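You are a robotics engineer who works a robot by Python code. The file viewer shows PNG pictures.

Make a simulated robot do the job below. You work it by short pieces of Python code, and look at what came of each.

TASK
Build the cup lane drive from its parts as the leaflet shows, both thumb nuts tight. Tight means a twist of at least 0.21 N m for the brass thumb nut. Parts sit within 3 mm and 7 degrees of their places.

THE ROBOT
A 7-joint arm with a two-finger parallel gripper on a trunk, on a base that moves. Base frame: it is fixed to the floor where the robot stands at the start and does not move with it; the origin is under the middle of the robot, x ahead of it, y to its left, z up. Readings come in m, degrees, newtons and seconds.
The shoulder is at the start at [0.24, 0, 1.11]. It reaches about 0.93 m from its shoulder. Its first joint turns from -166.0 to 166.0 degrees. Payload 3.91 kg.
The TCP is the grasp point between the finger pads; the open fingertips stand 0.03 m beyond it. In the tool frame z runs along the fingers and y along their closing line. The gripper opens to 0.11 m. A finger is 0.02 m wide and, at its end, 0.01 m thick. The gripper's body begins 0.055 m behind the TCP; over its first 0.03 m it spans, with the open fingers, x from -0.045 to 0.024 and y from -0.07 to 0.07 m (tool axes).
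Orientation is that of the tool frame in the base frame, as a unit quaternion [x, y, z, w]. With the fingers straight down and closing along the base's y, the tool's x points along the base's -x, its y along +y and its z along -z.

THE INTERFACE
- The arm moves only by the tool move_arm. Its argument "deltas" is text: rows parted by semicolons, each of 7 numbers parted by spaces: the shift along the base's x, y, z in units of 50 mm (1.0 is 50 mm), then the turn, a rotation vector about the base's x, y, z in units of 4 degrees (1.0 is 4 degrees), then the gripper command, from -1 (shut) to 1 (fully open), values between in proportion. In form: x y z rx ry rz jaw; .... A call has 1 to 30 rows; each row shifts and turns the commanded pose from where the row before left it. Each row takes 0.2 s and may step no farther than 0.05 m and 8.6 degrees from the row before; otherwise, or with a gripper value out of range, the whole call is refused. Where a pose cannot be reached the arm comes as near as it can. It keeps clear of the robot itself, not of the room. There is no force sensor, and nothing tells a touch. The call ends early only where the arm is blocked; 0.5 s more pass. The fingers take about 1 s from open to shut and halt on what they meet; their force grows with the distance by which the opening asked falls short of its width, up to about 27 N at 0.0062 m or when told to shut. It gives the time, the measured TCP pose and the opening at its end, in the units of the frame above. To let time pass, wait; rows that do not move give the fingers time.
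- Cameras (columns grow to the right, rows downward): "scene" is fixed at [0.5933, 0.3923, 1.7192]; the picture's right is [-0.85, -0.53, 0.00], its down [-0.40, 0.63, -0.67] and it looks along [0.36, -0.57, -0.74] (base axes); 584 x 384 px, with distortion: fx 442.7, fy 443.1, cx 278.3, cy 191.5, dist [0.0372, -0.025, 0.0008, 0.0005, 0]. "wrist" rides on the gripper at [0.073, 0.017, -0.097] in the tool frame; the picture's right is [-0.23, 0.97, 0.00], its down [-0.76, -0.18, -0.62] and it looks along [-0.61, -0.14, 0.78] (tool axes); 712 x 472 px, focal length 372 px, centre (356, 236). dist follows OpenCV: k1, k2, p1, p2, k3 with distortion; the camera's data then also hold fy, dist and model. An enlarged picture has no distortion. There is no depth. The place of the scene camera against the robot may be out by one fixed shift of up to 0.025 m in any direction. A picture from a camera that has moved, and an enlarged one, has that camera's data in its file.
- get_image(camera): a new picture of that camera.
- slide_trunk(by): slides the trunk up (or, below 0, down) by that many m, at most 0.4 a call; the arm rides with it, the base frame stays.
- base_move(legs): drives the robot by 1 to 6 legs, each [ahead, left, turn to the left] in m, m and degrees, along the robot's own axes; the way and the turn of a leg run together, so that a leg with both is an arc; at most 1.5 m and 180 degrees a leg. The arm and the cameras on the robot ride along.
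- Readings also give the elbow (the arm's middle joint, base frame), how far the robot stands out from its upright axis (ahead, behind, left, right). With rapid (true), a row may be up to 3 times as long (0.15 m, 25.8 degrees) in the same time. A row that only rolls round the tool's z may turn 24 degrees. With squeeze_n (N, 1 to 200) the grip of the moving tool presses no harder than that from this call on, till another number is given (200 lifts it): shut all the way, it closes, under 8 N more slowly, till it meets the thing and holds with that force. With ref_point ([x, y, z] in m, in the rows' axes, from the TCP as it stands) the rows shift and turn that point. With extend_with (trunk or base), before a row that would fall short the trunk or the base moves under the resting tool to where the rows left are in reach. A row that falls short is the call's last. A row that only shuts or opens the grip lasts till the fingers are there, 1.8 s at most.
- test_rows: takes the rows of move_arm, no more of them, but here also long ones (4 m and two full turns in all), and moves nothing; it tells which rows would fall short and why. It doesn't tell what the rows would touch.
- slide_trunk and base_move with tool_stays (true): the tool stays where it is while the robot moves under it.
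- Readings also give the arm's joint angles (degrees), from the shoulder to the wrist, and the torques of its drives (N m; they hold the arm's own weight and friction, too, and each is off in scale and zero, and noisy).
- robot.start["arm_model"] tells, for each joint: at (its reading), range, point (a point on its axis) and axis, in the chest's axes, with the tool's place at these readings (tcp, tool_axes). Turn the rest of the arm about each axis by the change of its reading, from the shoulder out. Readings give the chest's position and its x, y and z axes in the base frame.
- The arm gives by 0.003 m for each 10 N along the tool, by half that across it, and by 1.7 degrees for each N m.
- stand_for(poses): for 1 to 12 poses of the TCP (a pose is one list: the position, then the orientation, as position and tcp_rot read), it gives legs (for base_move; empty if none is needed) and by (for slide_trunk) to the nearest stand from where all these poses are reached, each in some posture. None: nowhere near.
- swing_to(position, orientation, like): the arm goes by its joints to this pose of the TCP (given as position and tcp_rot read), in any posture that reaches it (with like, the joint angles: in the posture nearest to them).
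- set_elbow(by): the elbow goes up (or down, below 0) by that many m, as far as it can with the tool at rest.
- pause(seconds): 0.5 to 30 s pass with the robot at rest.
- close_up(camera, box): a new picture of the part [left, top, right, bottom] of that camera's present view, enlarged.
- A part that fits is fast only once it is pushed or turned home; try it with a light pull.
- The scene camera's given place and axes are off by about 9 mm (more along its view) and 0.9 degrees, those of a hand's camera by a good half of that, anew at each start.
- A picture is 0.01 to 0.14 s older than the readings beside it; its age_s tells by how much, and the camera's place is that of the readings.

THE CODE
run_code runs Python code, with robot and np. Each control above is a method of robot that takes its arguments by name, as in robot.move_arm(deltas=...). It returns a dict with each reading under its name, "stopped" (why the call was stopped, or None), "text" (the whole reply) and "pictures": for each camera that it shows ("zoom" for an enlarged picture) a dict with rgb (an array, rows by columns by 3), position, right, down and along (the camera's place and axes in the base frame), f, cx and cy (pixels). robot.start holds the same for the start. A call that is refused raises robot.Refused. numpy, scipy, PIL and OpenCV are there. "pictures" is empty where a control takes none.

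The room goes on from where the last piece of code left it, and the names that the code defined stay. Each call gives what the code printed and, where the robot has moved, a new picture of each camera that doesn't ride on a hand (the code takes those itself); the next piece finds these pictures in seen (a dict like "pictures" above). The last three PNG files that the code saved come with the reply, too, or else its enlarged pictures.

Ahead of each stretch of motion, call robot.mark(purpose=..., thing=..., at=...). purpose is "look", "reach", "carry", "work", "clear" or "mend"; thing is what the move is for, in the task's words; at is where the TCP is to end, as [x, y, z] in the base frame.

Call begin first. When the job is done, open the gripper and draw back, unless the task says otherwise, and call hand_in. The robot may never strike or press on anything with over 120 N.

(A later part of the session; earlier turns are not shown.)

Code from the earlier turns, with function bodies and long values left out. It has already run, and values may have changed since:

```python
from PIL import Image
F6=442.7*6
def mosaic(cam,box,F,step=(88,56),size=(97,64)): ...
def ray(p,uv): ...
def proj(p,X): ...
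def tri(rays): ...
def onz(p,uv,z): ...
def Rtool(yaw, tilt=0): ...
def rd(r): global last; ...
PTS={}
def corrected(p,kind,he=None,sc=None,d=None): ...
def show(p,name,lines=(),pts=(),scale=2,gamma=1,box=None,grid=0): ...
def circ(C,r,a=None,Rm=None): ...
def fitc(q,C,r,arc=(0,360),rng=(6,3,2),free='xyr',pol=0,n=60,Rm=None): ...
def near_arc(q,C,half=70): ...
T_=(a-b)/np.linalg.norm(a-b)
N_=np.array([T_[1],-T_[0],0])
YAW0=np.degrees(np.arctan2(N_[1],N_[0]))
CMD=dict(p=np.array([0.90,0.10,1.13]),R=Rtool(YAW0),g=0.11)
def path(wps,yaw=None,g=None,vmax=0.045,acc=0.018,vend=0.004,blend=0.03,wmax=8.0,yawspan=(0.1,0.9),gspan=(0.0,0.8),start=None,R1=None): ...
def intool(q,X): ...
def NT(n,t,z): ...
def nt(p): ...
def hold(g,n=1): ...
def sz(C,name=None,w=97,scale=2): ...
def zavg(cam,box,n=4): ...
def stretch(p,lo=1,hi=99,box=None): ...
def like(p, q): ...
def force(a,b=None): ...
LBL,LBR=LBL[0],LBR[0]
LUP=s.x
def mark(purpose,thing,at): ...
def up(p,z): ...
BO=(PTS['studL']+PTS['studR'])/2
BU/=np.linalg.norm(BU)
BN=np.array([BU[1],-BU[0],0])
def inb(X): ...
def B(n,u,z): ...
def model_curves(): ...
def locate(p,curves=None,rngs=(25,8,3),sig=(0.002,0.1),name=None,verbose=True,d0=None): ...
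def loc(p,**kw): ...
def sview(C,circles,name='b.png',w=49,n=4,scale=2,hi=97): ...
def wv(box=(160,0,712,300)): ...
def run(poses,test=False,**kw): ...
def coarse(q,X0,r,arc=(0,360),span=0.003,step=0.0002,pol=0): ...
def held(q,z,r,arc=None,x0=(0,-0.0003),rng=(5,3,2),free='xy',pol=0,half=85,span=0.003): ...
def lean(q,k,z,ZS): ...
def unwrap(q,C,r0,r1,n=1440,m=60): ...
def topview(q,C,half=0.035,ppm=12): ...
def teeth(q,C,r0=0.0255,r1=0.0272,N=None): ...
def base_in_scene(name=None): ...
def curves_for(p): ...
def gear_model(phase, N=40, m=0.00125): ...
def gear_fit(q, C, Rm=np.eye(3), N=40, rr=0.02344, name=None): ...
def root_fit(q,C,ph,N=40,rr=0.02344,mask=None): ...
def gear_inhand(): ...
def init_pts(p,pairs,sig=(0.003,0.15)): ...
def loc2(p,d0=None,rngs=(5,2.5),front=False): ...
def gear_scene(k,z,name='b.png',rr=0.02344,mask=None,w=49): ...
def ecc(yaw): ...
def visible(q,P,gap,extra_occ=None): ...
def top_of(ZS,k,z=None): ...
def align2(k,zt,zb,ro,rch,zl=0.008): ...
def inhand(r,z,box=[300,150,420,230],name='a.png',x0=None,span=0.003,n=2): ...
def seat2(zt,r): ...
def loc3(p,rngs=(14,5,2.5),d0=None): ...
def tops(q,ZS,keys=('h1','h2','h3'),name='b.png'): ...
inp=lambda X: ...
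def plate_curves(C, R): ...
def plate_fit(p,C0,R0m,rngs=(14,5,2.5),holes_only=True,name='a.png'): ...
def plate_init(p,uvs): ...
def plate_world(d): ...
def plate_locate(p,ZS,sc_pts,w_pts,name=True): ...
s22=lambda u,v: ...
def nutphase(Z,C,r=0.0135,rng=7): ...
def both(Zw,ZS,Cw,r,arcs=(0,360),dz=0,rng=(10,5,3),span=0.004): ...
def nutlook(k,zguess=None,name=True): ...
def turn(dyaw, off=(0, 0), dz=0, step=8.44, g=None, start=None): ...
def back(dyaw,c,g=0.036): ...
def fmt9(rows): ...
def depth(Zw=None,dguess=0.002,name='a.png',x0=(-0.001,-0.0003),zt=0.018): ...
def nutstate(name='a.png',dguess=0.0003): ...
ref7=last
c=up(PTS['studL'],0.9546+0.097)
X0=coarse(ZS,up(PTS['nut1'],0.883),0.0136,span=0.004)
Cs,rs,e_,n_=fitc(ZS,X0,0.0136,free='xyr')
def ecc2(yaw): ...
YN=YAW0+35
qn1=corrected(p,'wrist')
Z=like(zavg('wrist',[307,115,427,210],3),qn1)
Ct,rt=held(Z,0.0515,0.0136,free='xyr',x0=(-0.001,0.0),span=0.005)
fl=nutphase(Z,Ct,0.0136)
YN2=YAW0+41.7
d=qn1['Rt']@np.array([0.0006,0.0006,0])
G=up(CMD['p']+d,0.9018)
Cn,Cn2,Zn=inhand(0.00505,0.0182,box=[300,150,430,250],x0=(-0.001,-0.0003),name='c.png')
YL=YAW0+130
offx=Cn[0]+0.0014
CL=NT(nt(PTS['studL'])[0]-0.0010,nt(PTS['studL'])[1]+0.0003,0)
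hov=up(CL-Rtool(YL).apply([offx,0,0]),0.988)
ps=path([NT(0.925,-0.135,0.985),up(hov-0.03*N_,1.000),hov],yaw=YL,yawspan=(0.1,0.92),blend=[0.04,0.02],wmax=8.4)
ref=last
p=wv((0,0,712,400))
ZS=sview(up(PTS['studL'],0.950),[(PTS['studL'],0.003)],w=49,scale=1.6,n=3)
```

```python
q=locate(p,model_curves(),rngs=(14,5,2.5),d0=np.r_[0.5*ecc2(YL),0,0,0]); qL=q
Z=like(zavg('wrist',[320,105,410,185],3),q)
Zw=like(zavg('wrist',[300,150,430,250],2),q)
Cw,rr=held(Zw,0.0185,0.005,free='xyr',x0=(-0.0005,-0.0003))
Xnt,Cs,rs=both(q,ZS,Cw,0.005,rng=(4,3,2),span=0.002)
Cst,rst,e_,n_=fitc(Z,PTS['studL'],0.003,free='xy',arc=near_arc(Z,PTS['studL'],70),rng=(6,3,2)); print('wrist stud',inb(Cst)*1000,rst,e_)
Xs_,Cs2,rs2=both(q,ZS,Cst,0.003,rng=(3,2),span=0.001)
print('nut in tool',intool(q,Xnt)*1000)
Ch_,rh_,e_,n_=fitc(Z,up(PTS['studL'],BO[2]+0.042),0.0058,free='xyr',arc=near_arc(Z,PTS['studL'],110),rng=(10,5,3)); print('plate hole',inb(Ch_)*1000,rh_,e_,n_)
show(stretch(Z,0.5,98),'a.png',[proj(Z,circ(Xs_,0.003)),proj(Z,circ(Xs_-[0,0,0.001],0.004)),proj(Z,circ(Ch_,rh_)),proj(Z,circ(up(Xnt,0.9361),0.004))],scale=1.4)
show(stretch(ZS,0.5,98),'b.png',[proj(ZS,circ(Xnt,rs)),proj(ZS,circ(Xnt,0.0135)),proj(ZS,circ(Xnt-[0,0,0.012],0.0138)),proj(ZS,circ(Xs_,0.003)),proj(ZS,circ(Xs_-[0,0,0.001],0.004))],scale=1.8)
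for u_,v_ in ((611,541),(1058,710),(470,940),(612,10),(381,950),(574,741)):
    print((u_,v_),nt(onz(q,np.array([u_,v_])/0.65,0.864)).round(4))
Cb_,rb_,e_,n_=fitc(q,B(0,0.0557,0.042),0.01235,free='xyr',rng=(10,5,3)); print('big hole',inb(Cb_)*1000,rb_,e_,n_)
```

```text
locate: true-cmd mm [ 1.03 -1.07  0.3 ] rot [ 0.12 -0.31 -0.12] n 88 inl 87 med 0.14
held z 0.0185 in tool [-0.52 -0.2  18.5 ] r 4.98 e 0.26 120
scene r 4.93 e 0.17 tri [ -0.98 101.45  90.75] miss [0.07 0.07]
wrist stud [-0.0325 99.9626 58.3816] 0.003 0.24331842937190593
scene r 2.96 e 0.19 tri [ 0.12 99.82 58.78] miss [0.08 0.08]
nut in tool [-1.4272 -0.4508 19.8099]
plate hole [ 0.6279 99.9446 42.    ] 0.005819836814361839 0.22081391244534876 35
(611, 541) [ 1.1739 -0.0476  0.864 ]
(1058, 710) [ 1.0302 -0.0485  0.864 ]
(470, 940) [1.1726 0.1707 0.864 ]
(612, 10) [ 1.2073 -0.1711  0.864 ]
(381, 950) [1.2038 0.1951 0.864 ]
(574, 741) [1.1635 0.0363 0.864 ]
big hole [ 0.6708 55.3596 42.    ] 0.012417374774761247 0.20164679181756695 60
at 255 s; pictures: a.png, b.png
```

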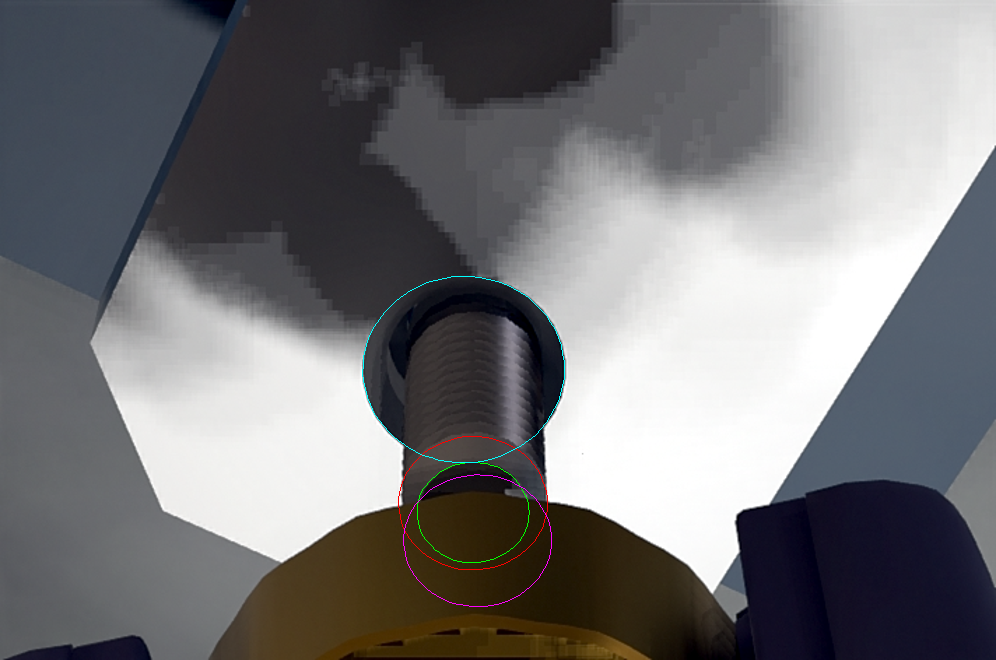

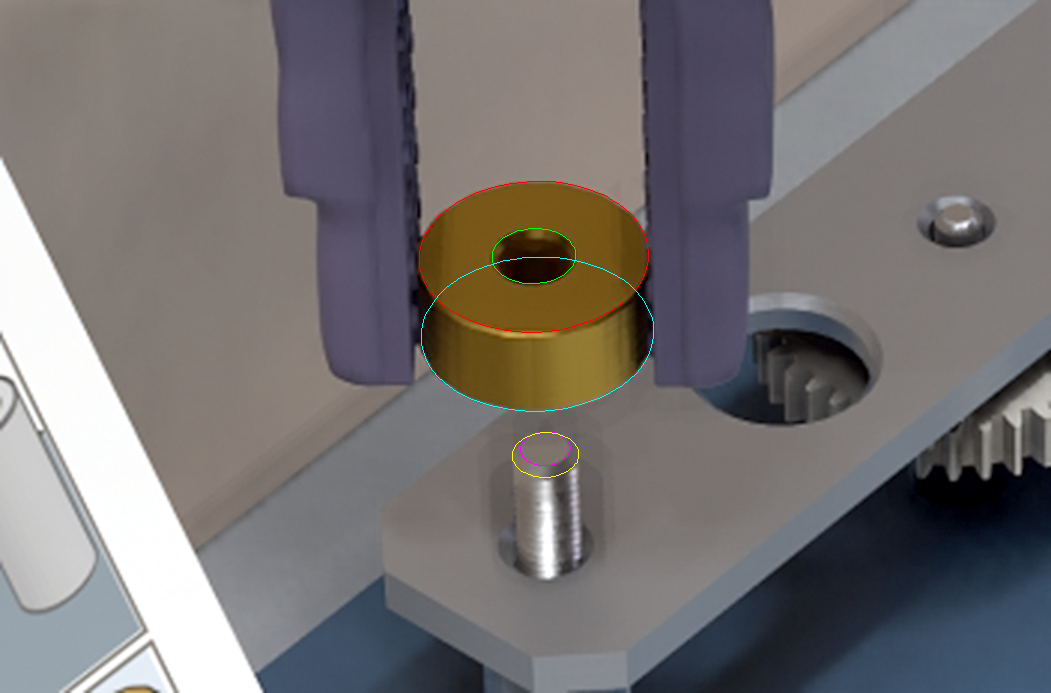

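```python
dv=0.00108*BN-0.0016*BU
tg=up(CMD['p']+0.9*dv,0.9602)
mark('carry','thumb nut',tg)
run(path([up(tg,0.981),tg],vmax=0.005,blend=0.003,vend=0.002))
force(ref); refL=ref
q,X,Zw,ZS=nutlook('studL',0.0198)
```

```text
t 256.2 p [1.0915, -0.3111, 0.9618] q [0.873, -0.488, 0.002, -0.003] gap 0.027 stop None
  J [60.2, 85.1, -84.0, 86.3, 84.7, -95.3, -96.1] T [0.21, 18.69, 7.61, 0.94, -0.02, 0.0, -0.1]
  err mm [-0.4  0.4  1.6] deg [ 0.19 -0.37 -0.23] elbow [0.7522, -0.4366, 1.1324]
  force on hand (n,t,z) [0.7 0.2 2.8] dT [ 0.13 -1.33 -1.1  -0.21  0.04 -0.17 -0.07]
locate: true-cmd mm [ 0.53 -0.51  0.04] rot [ 0.13 -0.33 -0.24] n 88 inl 83 med 0.15
held z 0.0198 in tool [-1.41 -0.39 19.8 ] r 5.02 e 0.33 107
scene r 4.96 e 0.15 tri [-0.03 99.62 64.15] miss [0.13 0.13]
nut in tool [-0.41 -0.32 18.34]
at 256 s; pictures: scene, a.png, b.png
```

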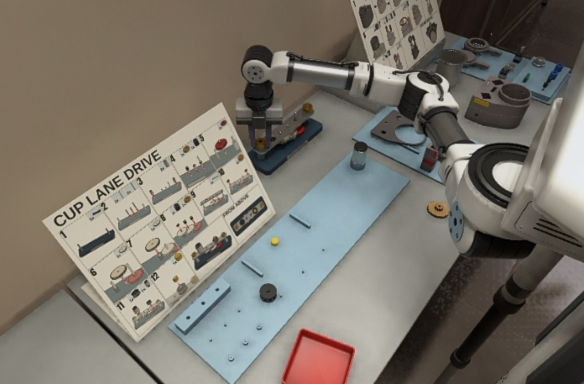

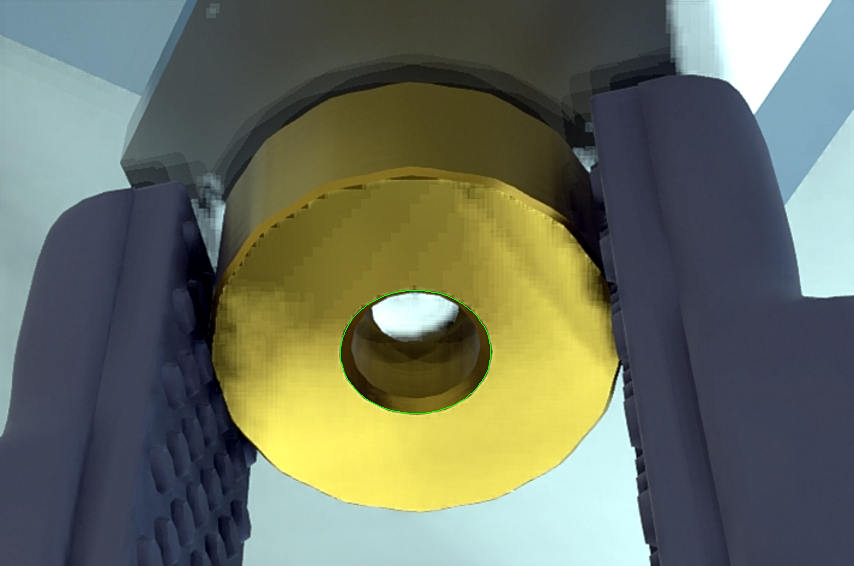

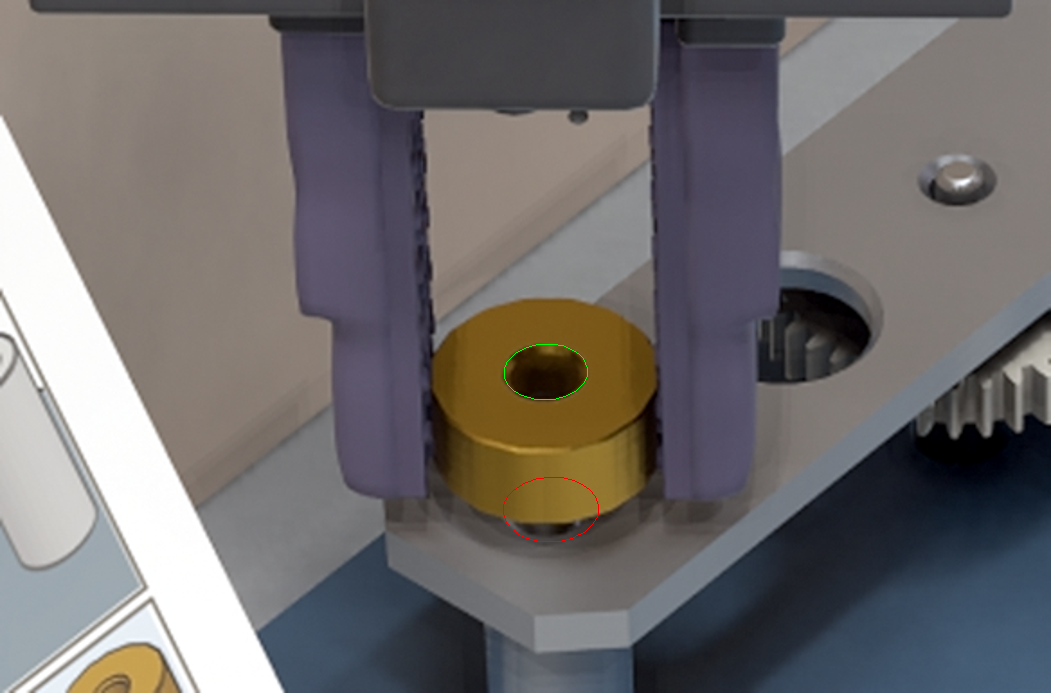

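```python
mark('work','thumb nut',CMD['p'])
CL=up(CMD['p']+CMD['R'].apply([0.0005,0,0]),0); print(nt(CL))
dd,_,_=depth(dguess=0.0053,name=None,zt=0.019)
run(turn(-180,(0.0005,0),-0.0007)); force(refL)
dd,_,_=depth(dguess=0.0047,zt=0.019); base_in_scene();
sz(up(PTS['studL'],1.04),'c.png',w=130,scale=1.6);
```

```text
[ 1.1254 -0.1535  0.    ]
nut [-0.88 -0.28 19.  ] r 5.01 stud depth mm 5.48 r 2.97 e 0.29
t 261.0 p [1.0909, -0.3106, 0.9621] q [0.488, 0.873, -0.003, -0.002] gap 0.027 stop None
  J [59.1, 80.3, -78.6, 85.8, 79.5, -100.8, 83.2] T [0.78, 20.45, 8.77, 1.36, -0.64, 0.15, -0.09]
  err mm [-1.5  1.8  2.6] deg [-0.19  0.37 -0.23] elbow [0.7564, -0.4284, 1.107]
  force on hand (n,t,z) [-1.2  1.6 -0.2] dT [ 0.7   0.43  0.06  0.21 -0.58 -0.02 -0.06]
nut [-0.78 -0.28 19.  ] r 5.04 stud depth mm 4.697 r 2.93 e 0.46
base edge shifts mm [(0.0, 0.32, 0.28), (1.0, 0.12, -0.08), (2.0, -0.09, -0.11), (4.0, -0.11, -1.17), (5.0, nan, nan), (6.0, -0.21, 0.13), (7.0, 0.3, 0.36)]
at 261 s; pictures: scene, a.png, c.png
```

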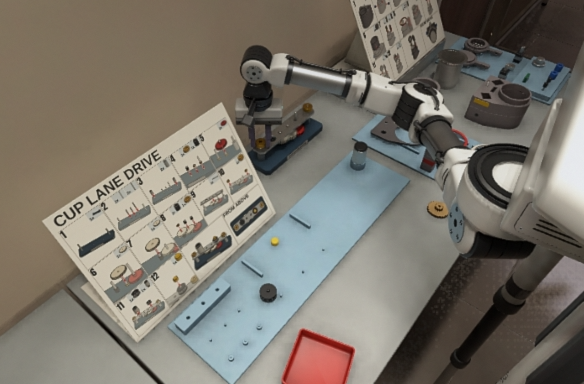

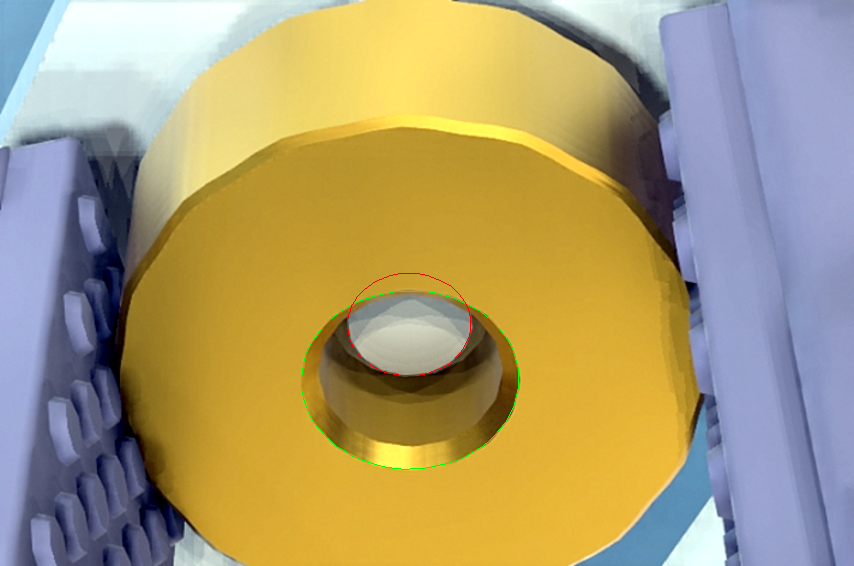

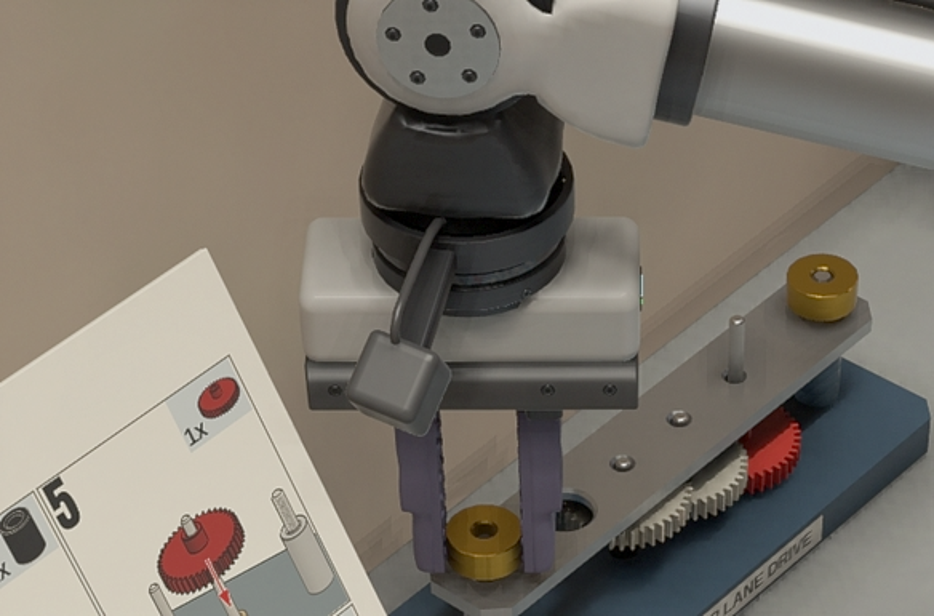

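```python
CL=NT(1.1253,-0.1534,0)
z=0.9590
for i in range(6):
    ps=back(180,up(CL,z)); ps+=turn(-180,step=22.5,start=ps[-1])
    run(ps); F=force(refL); d0=dd; z-=0.00062
    dd,_,_=depth(dguess=d0-0.000625,zt=0.0185)
    if abs(last['joint torques'][6]+0.05)>0.13 or d0-dd<0.0004 or np.hypot(*F[:2])>7: break
base_in_scene();
```

```text
t 266.5 p [1.0911, -0.3111, 0.9609] q [0.488, 0.873, 0.001, -0.003] gap 0.027 stop None
  J [59.1, 80.4, -78.5, 85.8, 79.8, -100.7, 83.1] T [1.3, 21.72, 9.93, 0.72, -1.03, 0.38, -0.06]
  err mm [-1.   0.8  1.9] deg [ 0.27  0.24 -0.23] elbow [0.756, -0.4295, 1.1033]
  force on hand (n,t,z) [-3.3  2.8 -2.3] dT [ 1.22  1.7   1.22 -0.43 -0.97  0.21 -0.03]
nut [-1.34 -0.27 18.5 ] r 5.05 stud depth mm 4.119 r 2.95 e 0.43
t 272.0 p [1.0906, -0.3111, 0.9595] q [0.487, 0.873, 0.001, -0.002] gap 0.027 stop None
  J [59.2, 80.1, -78.7, 85.9, 79.4, -100.4, 83.0] T [0.88, 22.36, 9.28, 0.89, -1.05, 0.44, 0.01]
  err mm [-1.5  0.8  1.1] deg [ 0.21  0.14 -0.13] elbow [0.7581, -0.4264, 1.1063]
  force on hand (n,t,z) [-3.5  2.6 -2.3] dT [ 0.8   2.34  0.57 -0.26 -0.99  0.27  0.04]
nut [-1.47 -0.32 18.5 ] r 5.06 stud depth mm 3.494 r 2.96 e 0.38
t 277.7 p [1.092, -0.311, 0.9587] q [0.485, 0.874, 0.0, -0.004] gap 0.027 stop None
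  J [59.0, 79.2, -78.3, 85.8, 78.6, -100.9, 82.7] T [0.66, 21.94, 9.85, 0.76, -0.88, 0.35, 0.03]
  err mm [-0.1  0.9  0.9] deg [0.22 0.4  0.12] elbow [0.7583, -0.4282, 1.1052]
  force on hand (n,t,z) [-2.9  2.1 -2.6] dT [ 0.58  1.92  1.14 -0.39 -0.82  0.18  0.06]
nut [-1.87 -0.31 18.5 ] r 5.06 stud depth mm 2.932 r 2.97 e 0.34
t 283.0 p [1.0907, -0.3106, 0.9571] q [0.486, 0.874, -0.001, -0.003] gap 0.027 stop None
  J [59.2, 79.5, -78.6, 86.0, 78.8, -100.7, 82.9] T [0.91, 21.53, 9.64, 0.93, -1.05, 0.28, 0.01]
  err mm [-1.4  1.3 -0. ] deg [0.07 0.36 0.02] elbow [0.7551, -0.4286, 1.1054]
  force on hand (n,t,z) [-2.9  2.6 -1.8] dT [ 0.83  1.51  0.93 -0.22 -0.99  0.11  0.04]
nut [-2.01 -0.33 18.5 ] r 5.07 stud depth mm 2.318 r 2.98 e 0.3
t 288.4 p [1.0909, -0.311, 0.957] q [0.485, 0.874, 0.001, -0.003] gap 0.027 stop None
  J [59.2, 80.2, -78.7, 86.0, 79.5, -100.5, 82.8] T [0.6, 21.18, 9.2, 1.28, -0.54, 0.2, 0.01]
  err mm [-1.2  0.9  0.5] deg [0.27 0.24 0.12] elbow [0.7551, -0.4286, 1.1054]
  force on hand (n,t,z) [-1.2  1.3 -1.6] dT [ 0.52  1.16  0.49  0.13 -0.48  0.03  0.04]
nut [-1.28 -0.26 18.5 ] r 5.05 stud depth mm 1.695 r 2.97 e 0.25
t 293.9 p [1.0916, -0.311, 0.9568] q [0.487, 0.873, 0.001, -0.003] gap 0.027 stop None
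  J [59.1, 79.5, -78.6, 85.8, 78.9, -100.6, 82.7] T [0.95, 21.75, 9.77, 0.77, -0.95, 0.34, -0.05]
  err mm [-0.5  0.9  0.9] deg [ 0.27  0.24 -0.13] elbow [0.7541, -0.4307, 1.1035]
  force on hand (n,t,z) [-2.9  2.5 -2.2] dT [ 0.87  1.73  1.06 -0.38 -0.89  0.17 -0.02]
nut [-1.61 -0.32 18.5 ] r 5.07 stud depth mm 1.092 r 2.98 e 0.29
base edge shifts mm [(0.0, 0.31, 0.26), (1.0, 0.11, -0.07), (2.0, -0.1, -0.12), (4.0, -0.12, 0.21), (5.0, nan, nan), (6.0, 0.13, 0.13), (7.0, 0.31, 0.36)]
at 294 s; pictures: scene, a.png
```

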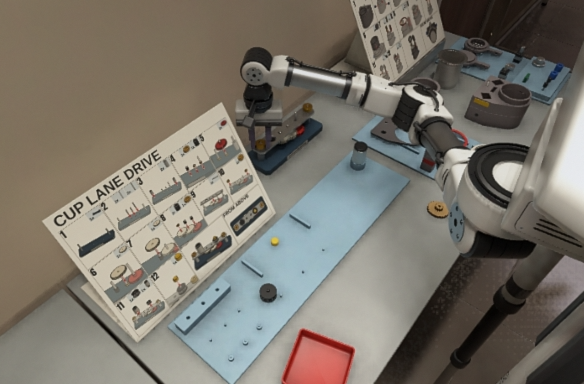

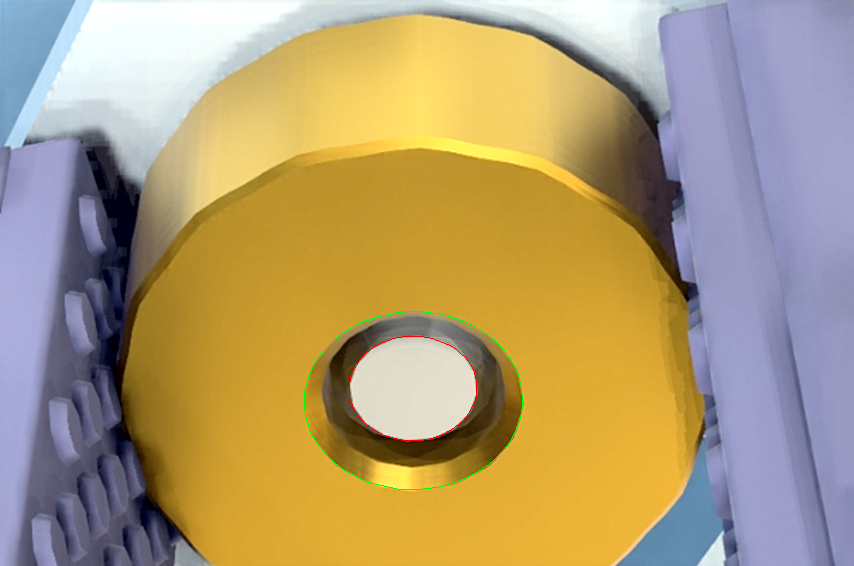

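```python
CL=NT(1.1250,-0.15315,0)
ps=back(180,up(CL,0.9553)); ps+=turn(-180,step=22.5,start=ps[-1])
run(ps); F=force(refL)
fl,dd=nutstate(dguess=0.0005); base_in_scene();
```

```text
t 299.0 p [1.0916, -0.3111, 0.9568] q [0.487, 0.874, 0.0, -0.001] gap 0.0271 stop None
  J [59.3, 80.1, -79.3, 86.0, 79.3, -100.0, 83.0] T [1.48, 20.58, 8.97, 1.14, -0.69, 0.42, 0.04]
  err mm [-0.2  0.5  1.5] deg [ 0.06  0.1  -0.08] elbow [0.7524, -0.4284, 1.1074]
  force on hand (n,t,z) [-2.3  2.  -0.1] dT [ 1.4   0.56  0.26 -0.01 -0.63  0.25  0.07]
nut [-0.73 -0.16 18.  ] r 5.0 stud depth mm 0.532 r 2.97 e 0.18
[(12, 0.047, 11.5), (16, 0.086, -8.9), (18, 0.039, -4.3), (20, 0.042, -3.5), (24, 0.038, -4.9)]
flat in tool 2.31 hand yaw -50.0 -50.08 nut angle mod 22.5 15.12
base edge shifts mm [(0.0, 0.31, 0.25), (1.0, 0.11, -0.08), (2.0, -0.1, -0.12), (4.0, -0.15, -0.15), (5.0, nan, nan), (6.0, 0.13, 0.13), (7.0, 0.31, 0.36)]
at 299 s; pictures: scene, a.png
```

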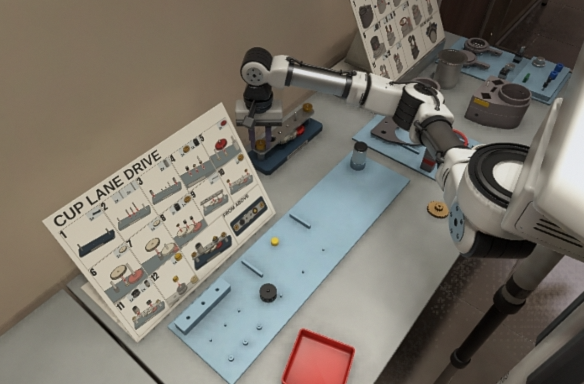

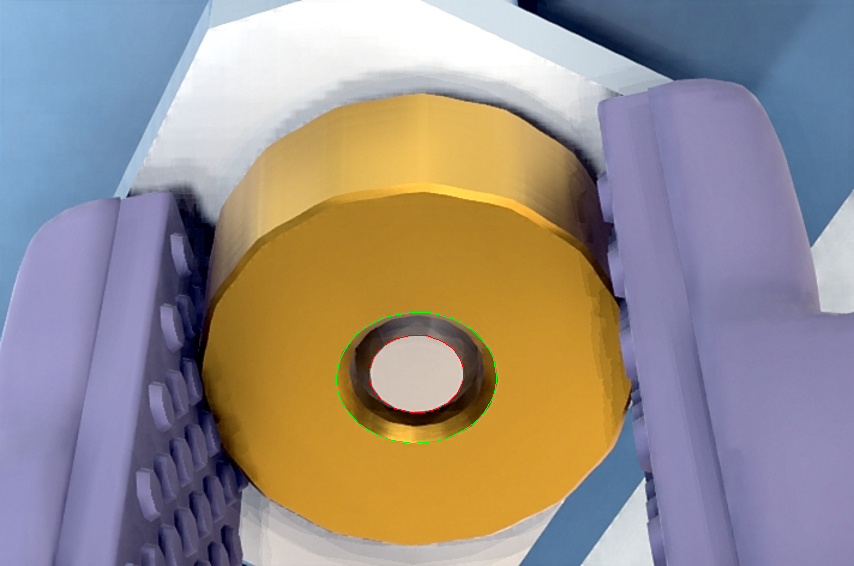

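```python
ps=back(155.2,up(CL,0.9550)); ps+=turn(-90,step=15,start=ps[-1])
run(ps); F=force(refL)
fl,dd=nutstate(dguess=0.0003)
for i in range(4):
    if last['joint torques'][6]>0.315: break
    run(turn(-15.0,step=7.5)); force(refL)
    fl2,dd=nutstate(dguess=0.0002)
    if abs(fl2-fl)>4: break
    fl=fl2
base_in_scene();
```

```text
t 303.9 p [1.0909, -0.3121, 0.9567] q [-0.066, 0.998, 0.001, -0.001] gap 0.026 stop None
  J [59.8, 81.9, -81.7, 86.1, 81.4, -97.7, 17.6] T [0.86, 20.26, 9.15, 0.22, -0.63, 0.12, 0.24]
  err mm [-0.9 -0.5  1.7] deg [0.11 0.12 0.54] elbow [0.7537, -0.4297, 1.1208]
  force on hand (n,t,z) [-1.5  2.   0. ] dT [ 0.78  0.24  0.44 -0.93 -0.57 -0.05  0.27]
nut [-0.55 -0.12 18.  ] r 4.99 stud depth mm 0.336 r 2.97 e 0.18
[(12, 0.023, 1.4), (16, 0.084, -11.1), (18, 0.041, -5.5), (20, 0.016, -0.9), (24, 0.016, 6.8)]
flat in tool 0.16 hand yaw 15.2 15.74 nut angle mod 22.5 15.58
t 304.6 p [1.0909, -0.312, 0.9567] q [0.063, 0.998, 0.001, -0.001] gap 0.026 stop None
  J [59.7, 82.7, -81.7, 86.0, 82.3, -97.8, 32.5] T [1.11, 21.36, 9.28, 0.45, -0.7, 0.43, 0.27]
  err mm [-0.9 -0.4  1.7] deg [0.12 0.11 0.75] elbow [0.7555, -0.4327, 1.1178]
  force on hand (n,t,z) [-2.7  2.  -1.3] dT [ 1.03  1.34  0.57 -0.7  -0.64  0.26  0.3 ]
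nut [-0.54 -0.12 18.  ] r 4.99 stud depth mm 0.308 r 2.98 e 0.2
[(12, 0.021, 5.1), (16, 0.081, -11.0), (18, 0.009, -3.6), (20, 0.005, 1.0), (24, 0.005, 6.1)]
flat in tool 0.27 hand yaw 0.2 0.95 nut angle mod 22.5 0.68
t 305.3 p [1.091, -0.3119, 0.9566] q [0.191, 0.982, 0.001, -0.002] gap 0.0261 stop None
  J [59.6, 81.7, -80.7, 86.0, 81.2, -98.7, 47.1] T [0.86, 20.45, 8.93, 0.3, -0.61, 0.19, 0.34]
  err mm [-0.8 -0.3  1.6] deg [0.16 0.2  0.96] elbow [0.7544, -0.4303, 1.1142]
  force on hand (n,t,z) [-1.6  1.9  0. ] dT [ 0.78  0.43  0.22 -0.85 -0.55  0.02  0.37]
nut [-0.51 -0.12 18.  ] r 4.99 stud depth mm 0.283 r 2.97 e 0.21
[(12, 0.009, -7.7), (16, 0.079, 11.0), (18, 0.012, 8.8), (20, 0.013, 0.9), (24, 0.033, 0.3)]
flat in tool -0.2 hand yaw -14.8 -13.84 nut angle mod 22.5 8.86
base edge shifts mm [(0.0, 0.33, 0.33), (1.0, 0.13, 0.31), (2.0, -0.1, -0.13), (4.0, -0.21, -1.07), (5.0, nan, nan), (6.0, 0.1, 0.13), (7.0, 0.3, 0.36)]
at 305 s; pictures: scene, a.png
```

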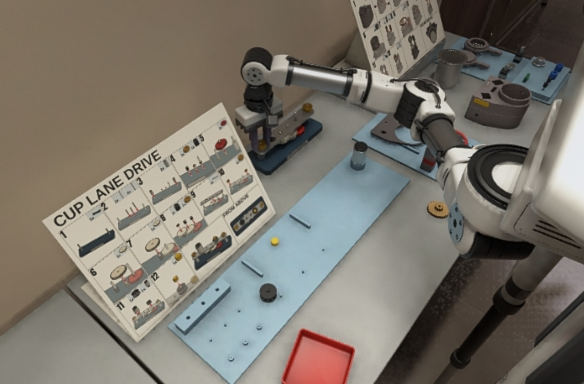

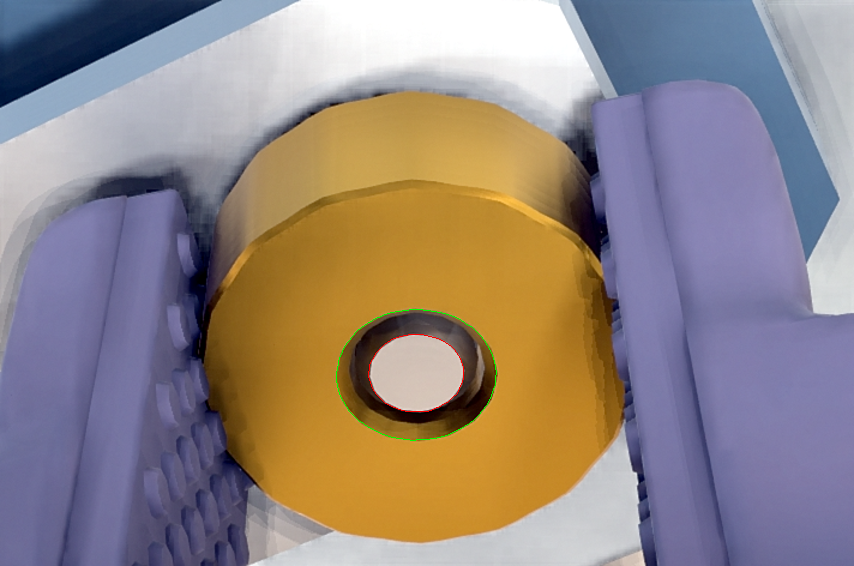

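```python
A=zavg('scene',[108,272,168,325],4); B_=zavg('scene',[155,232,215,292],4)
Ms=sview(up(PTS['motor'],0.905),[],w=60,name=None); Ps=sview(up(PTS['pulley'],0.876),[],w=40,name=None); Cs_=sview(up(PTS['cap'],0.872),[],w=30,name=None)
show(A,'a.png',scale=2.2,gamma=0.8); show(B_,'b.png',scale=2.2,gamma=0.8)
ims=[show(x,None,scale=1.0,gamma=0.6) for x in (Ms,Ps,Cs_)]
im=Image.new('RGB',(sum(i.width for i in ims),max(i.height for i in ims))); x=0
for i in ims: im.paste(i,(x,0)); x+=i.width
im.save('c.png')
```

```text
at 305 s; pictures: a.png, b.png, c.png
```

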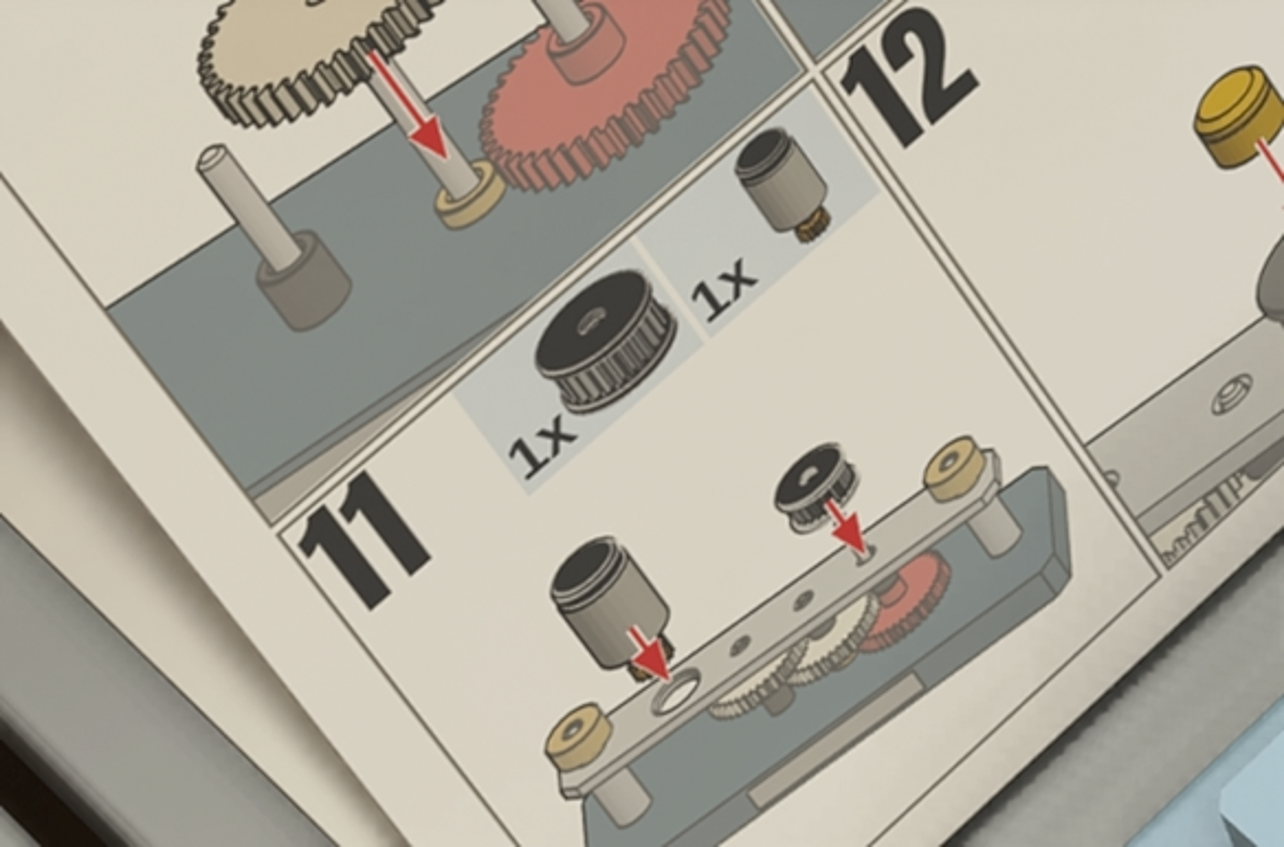

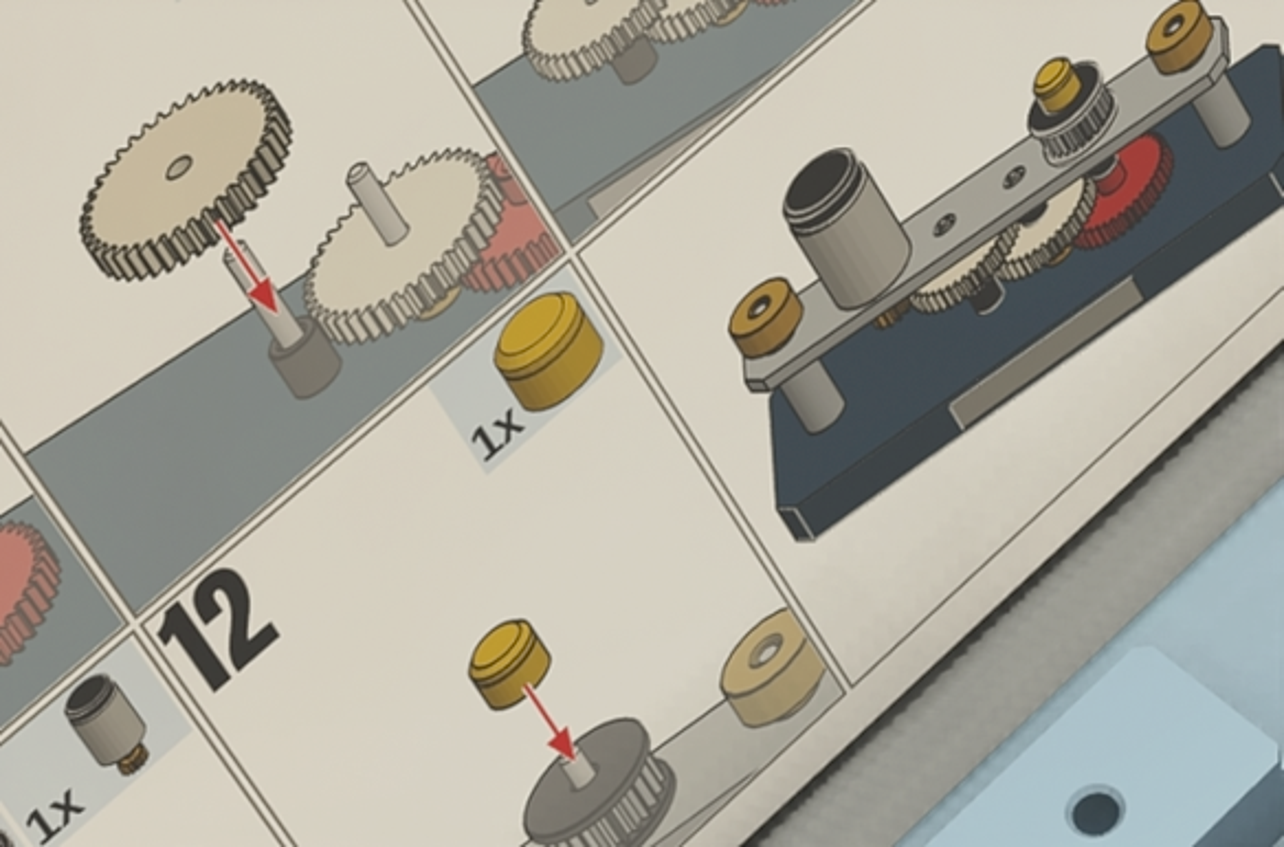

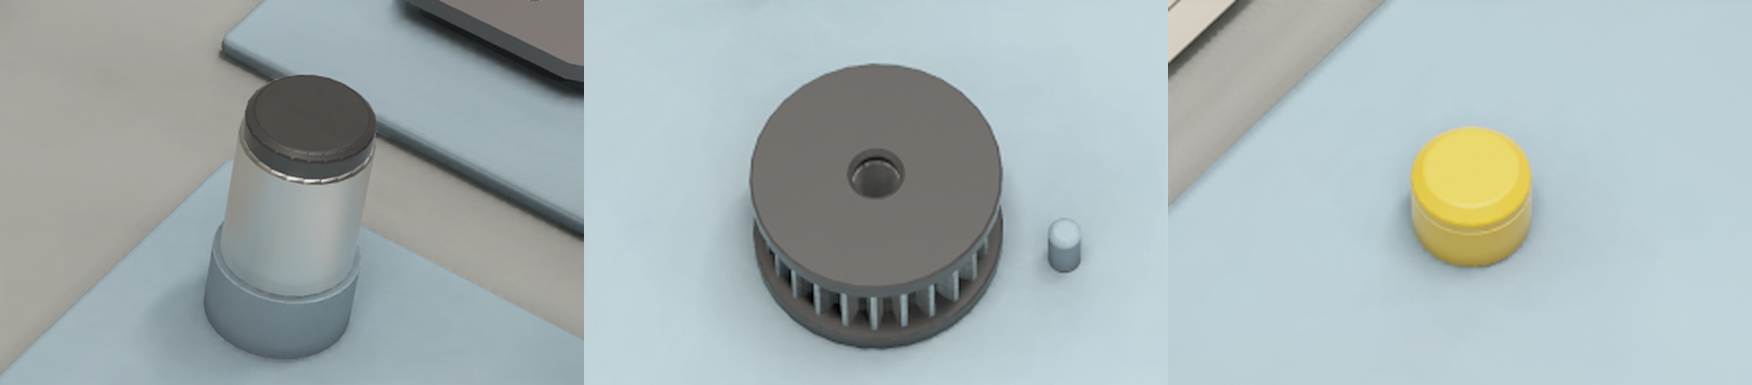

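```python
YM=YAW0+55
Cm_,rm_,e_,n_=fitc(Ms,coarse(Ms,PTS['motor'],0.0145,span=0.003),0.0145,free='xyr'); print(PTS['motor'],Cm_,rm_,e_)
hov=up(PTS['motor'],0.982)
mark('clear','thumb nut',up(CMD['p'],0.985))
run(hold(0.040,1))
mark('reach','motor',up(hov,0.9385))
ps=path([up(CMD['p'],1.000),up(hov+0.02*N_+0.015*T_,1.000),hov],yaw=YM,g=0.056,yawspan=(0.15,0.88),gspan=(0.2,0.7),blend=[0.018,0.02],wmax=8.4)
print(len(ps)); run(ps)
p=wv((0,0,712,400)); qm=corrected(p,'wrist'); show(p,'a.png',scale=0.5)
ZS=sview(up(PTS['motor'],0.92),[],w=70,scale=1.6,n=3)
Zb=sview(B(0,0,0.040),[],w=110,scale=1.6,n=2,name='c.png')
```

```text
[ 0.8685 -0.4382  0.9354] [ 0.869  -0.4395  0.9354] 0.015054646124051947 0.3029057423573075
t 306.0 p [1.0913, -0.3117, 0.9558] q [0.197, 0.98, -0.003, 0.001] gap 0.0402 stop None
  J [59.7, 81.8, -80.7, 86.2, 80.8, -98.6, 47.9] T [-0.26, 20.51, 8.13, 2.15, -0.01, 0.12, -0.01]
  err mm [-0.5 -0.1  0.8] deg [-0.36 -0.04  0.24] elbow [0.7503, -0.4305, 1.1132]
13
t 309.0 p [0.8682, -0.4378, 0.9819] q [-0.398, 0.917, -0.003, 0.002] gap 0.0561 stop None
  J [100.0, 85.3, -82.5, 116.3, 88.9, -98.4, -31.2] T [-0.69, 16.2, 8.58, 0.62, 0.14, -0.02, 0.01]
  err mm [-0.3  0.4 -0.1] deg [-0.22 -0.35  0.1 ] elbow [0.5155, -0.5002, 1.1318]
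at 309 s; pictures: scene, a.png, b.png, c.png
```

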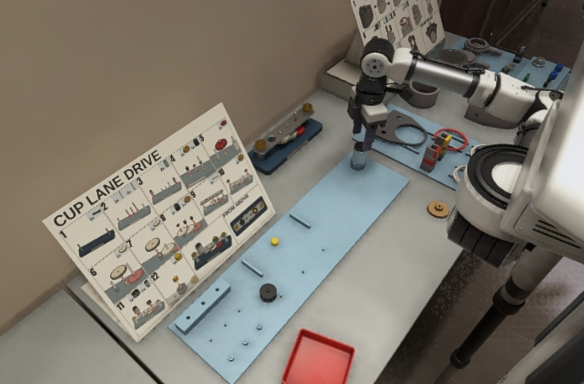

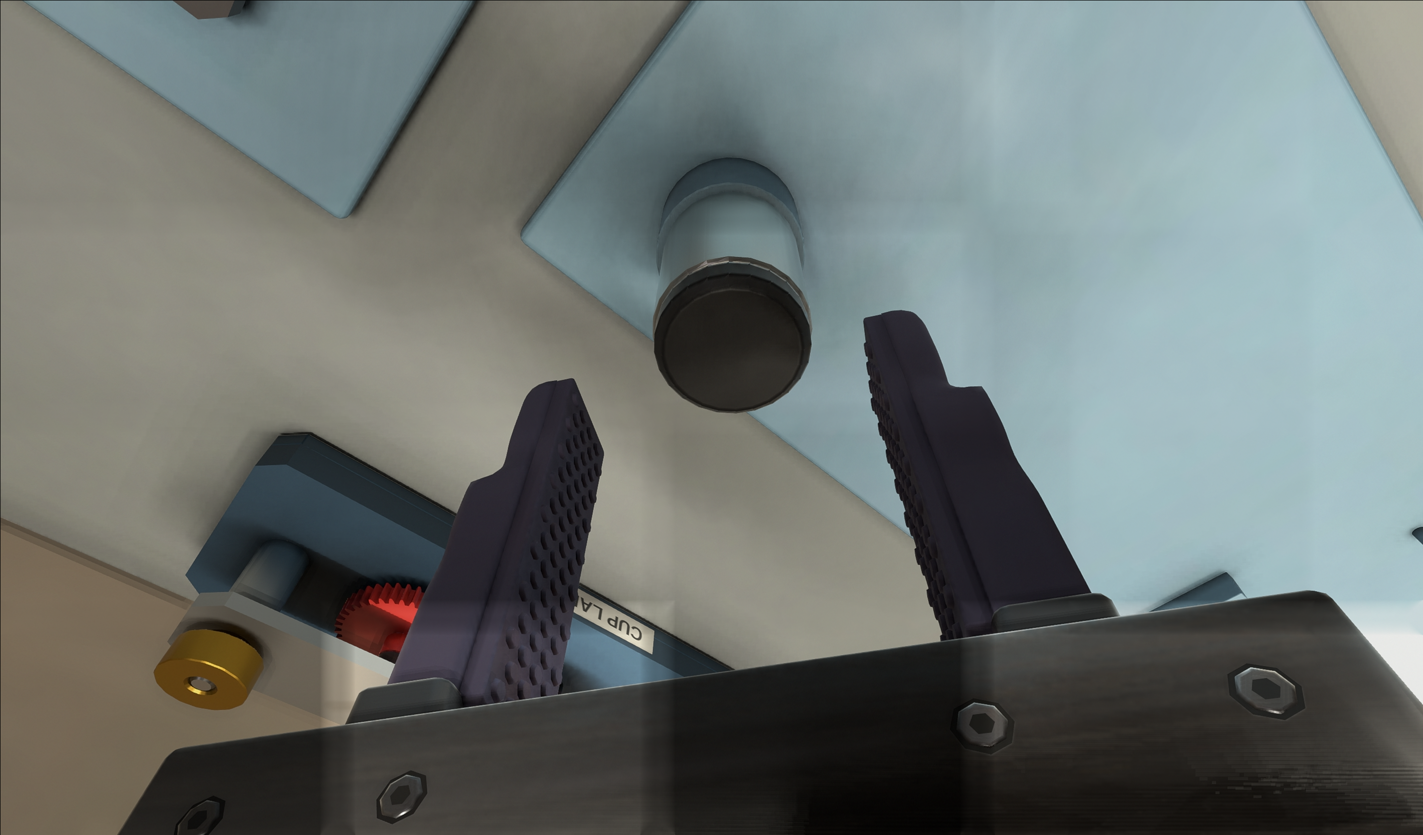

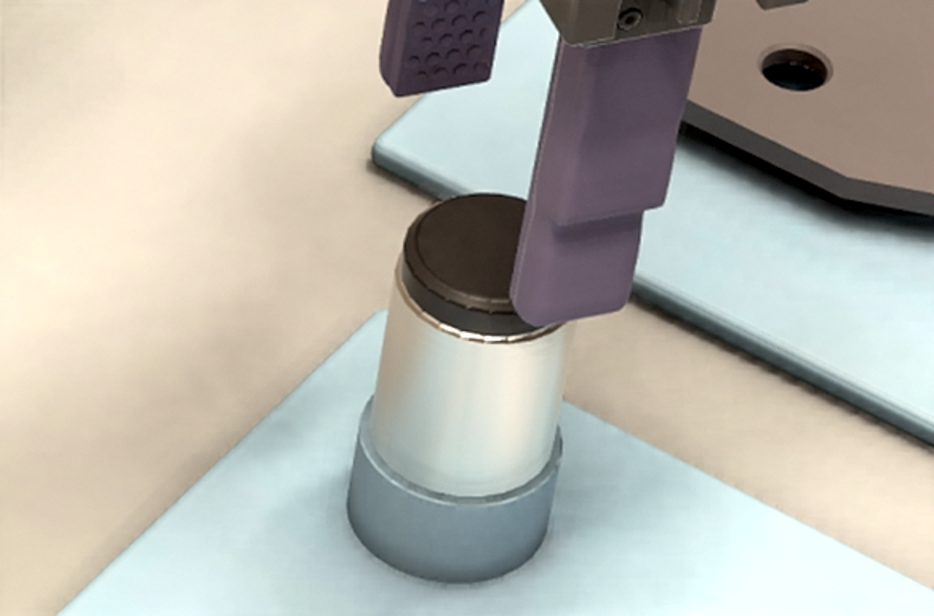

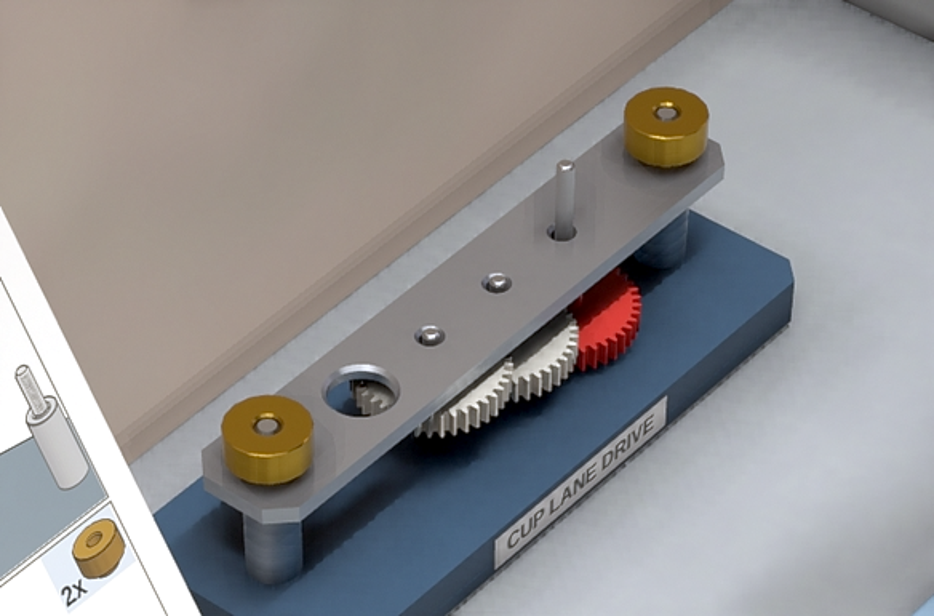

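```python
Z=like(zavg('wrist',[280,70,455,215],3),qm)
Ct,rt=held(Z,0.0466,0.0150,free='xyr',x0=(-0.001,0.0015),span=0.003)
X,err=tri([ray(Z,proj(Z,Ct)),ray(Ms,proj(Ms,Cm_))]); print(X,np.array(err)*1000,intool(Z,X)*1000)
Ct,rt,e_,n_=fitc(Z,X,0.015,free='xyr',rng=(3,2)); print(intool(Z,Ct)*1000,rt,e_)
cs=[(Ct,rt),(Ct-[0,0,0.0015],0.0165),(Ct-[0,0,0.008],0.0175),(Ct-[0,0,0.048],0.0175),(up(Ct,0.8655),0.0195)]
show(stretch(Z,0.5,97),'a.png',[proj(Z,circ(c,r)) for c,r in cs],scale=1.6)
show(Ms,'b.png',[proj(Ms,circ(c,r)) for c,r in cs],scale=2.4,gamma=0.7)
```

```text
held z 0.0466 in tool [-2.27  1.2  46.6 ] r 15.17 e 0.52 85
[ 0.868  -0.4366  0.938 ] [0.0719 0.0719] [-0.9378  1.3984 44.1545]
[-0.9189  1.4348 44.1543] 0.01495593329863914 0.5110505434872461
at 309 s; pictures: a.png, b.png
```

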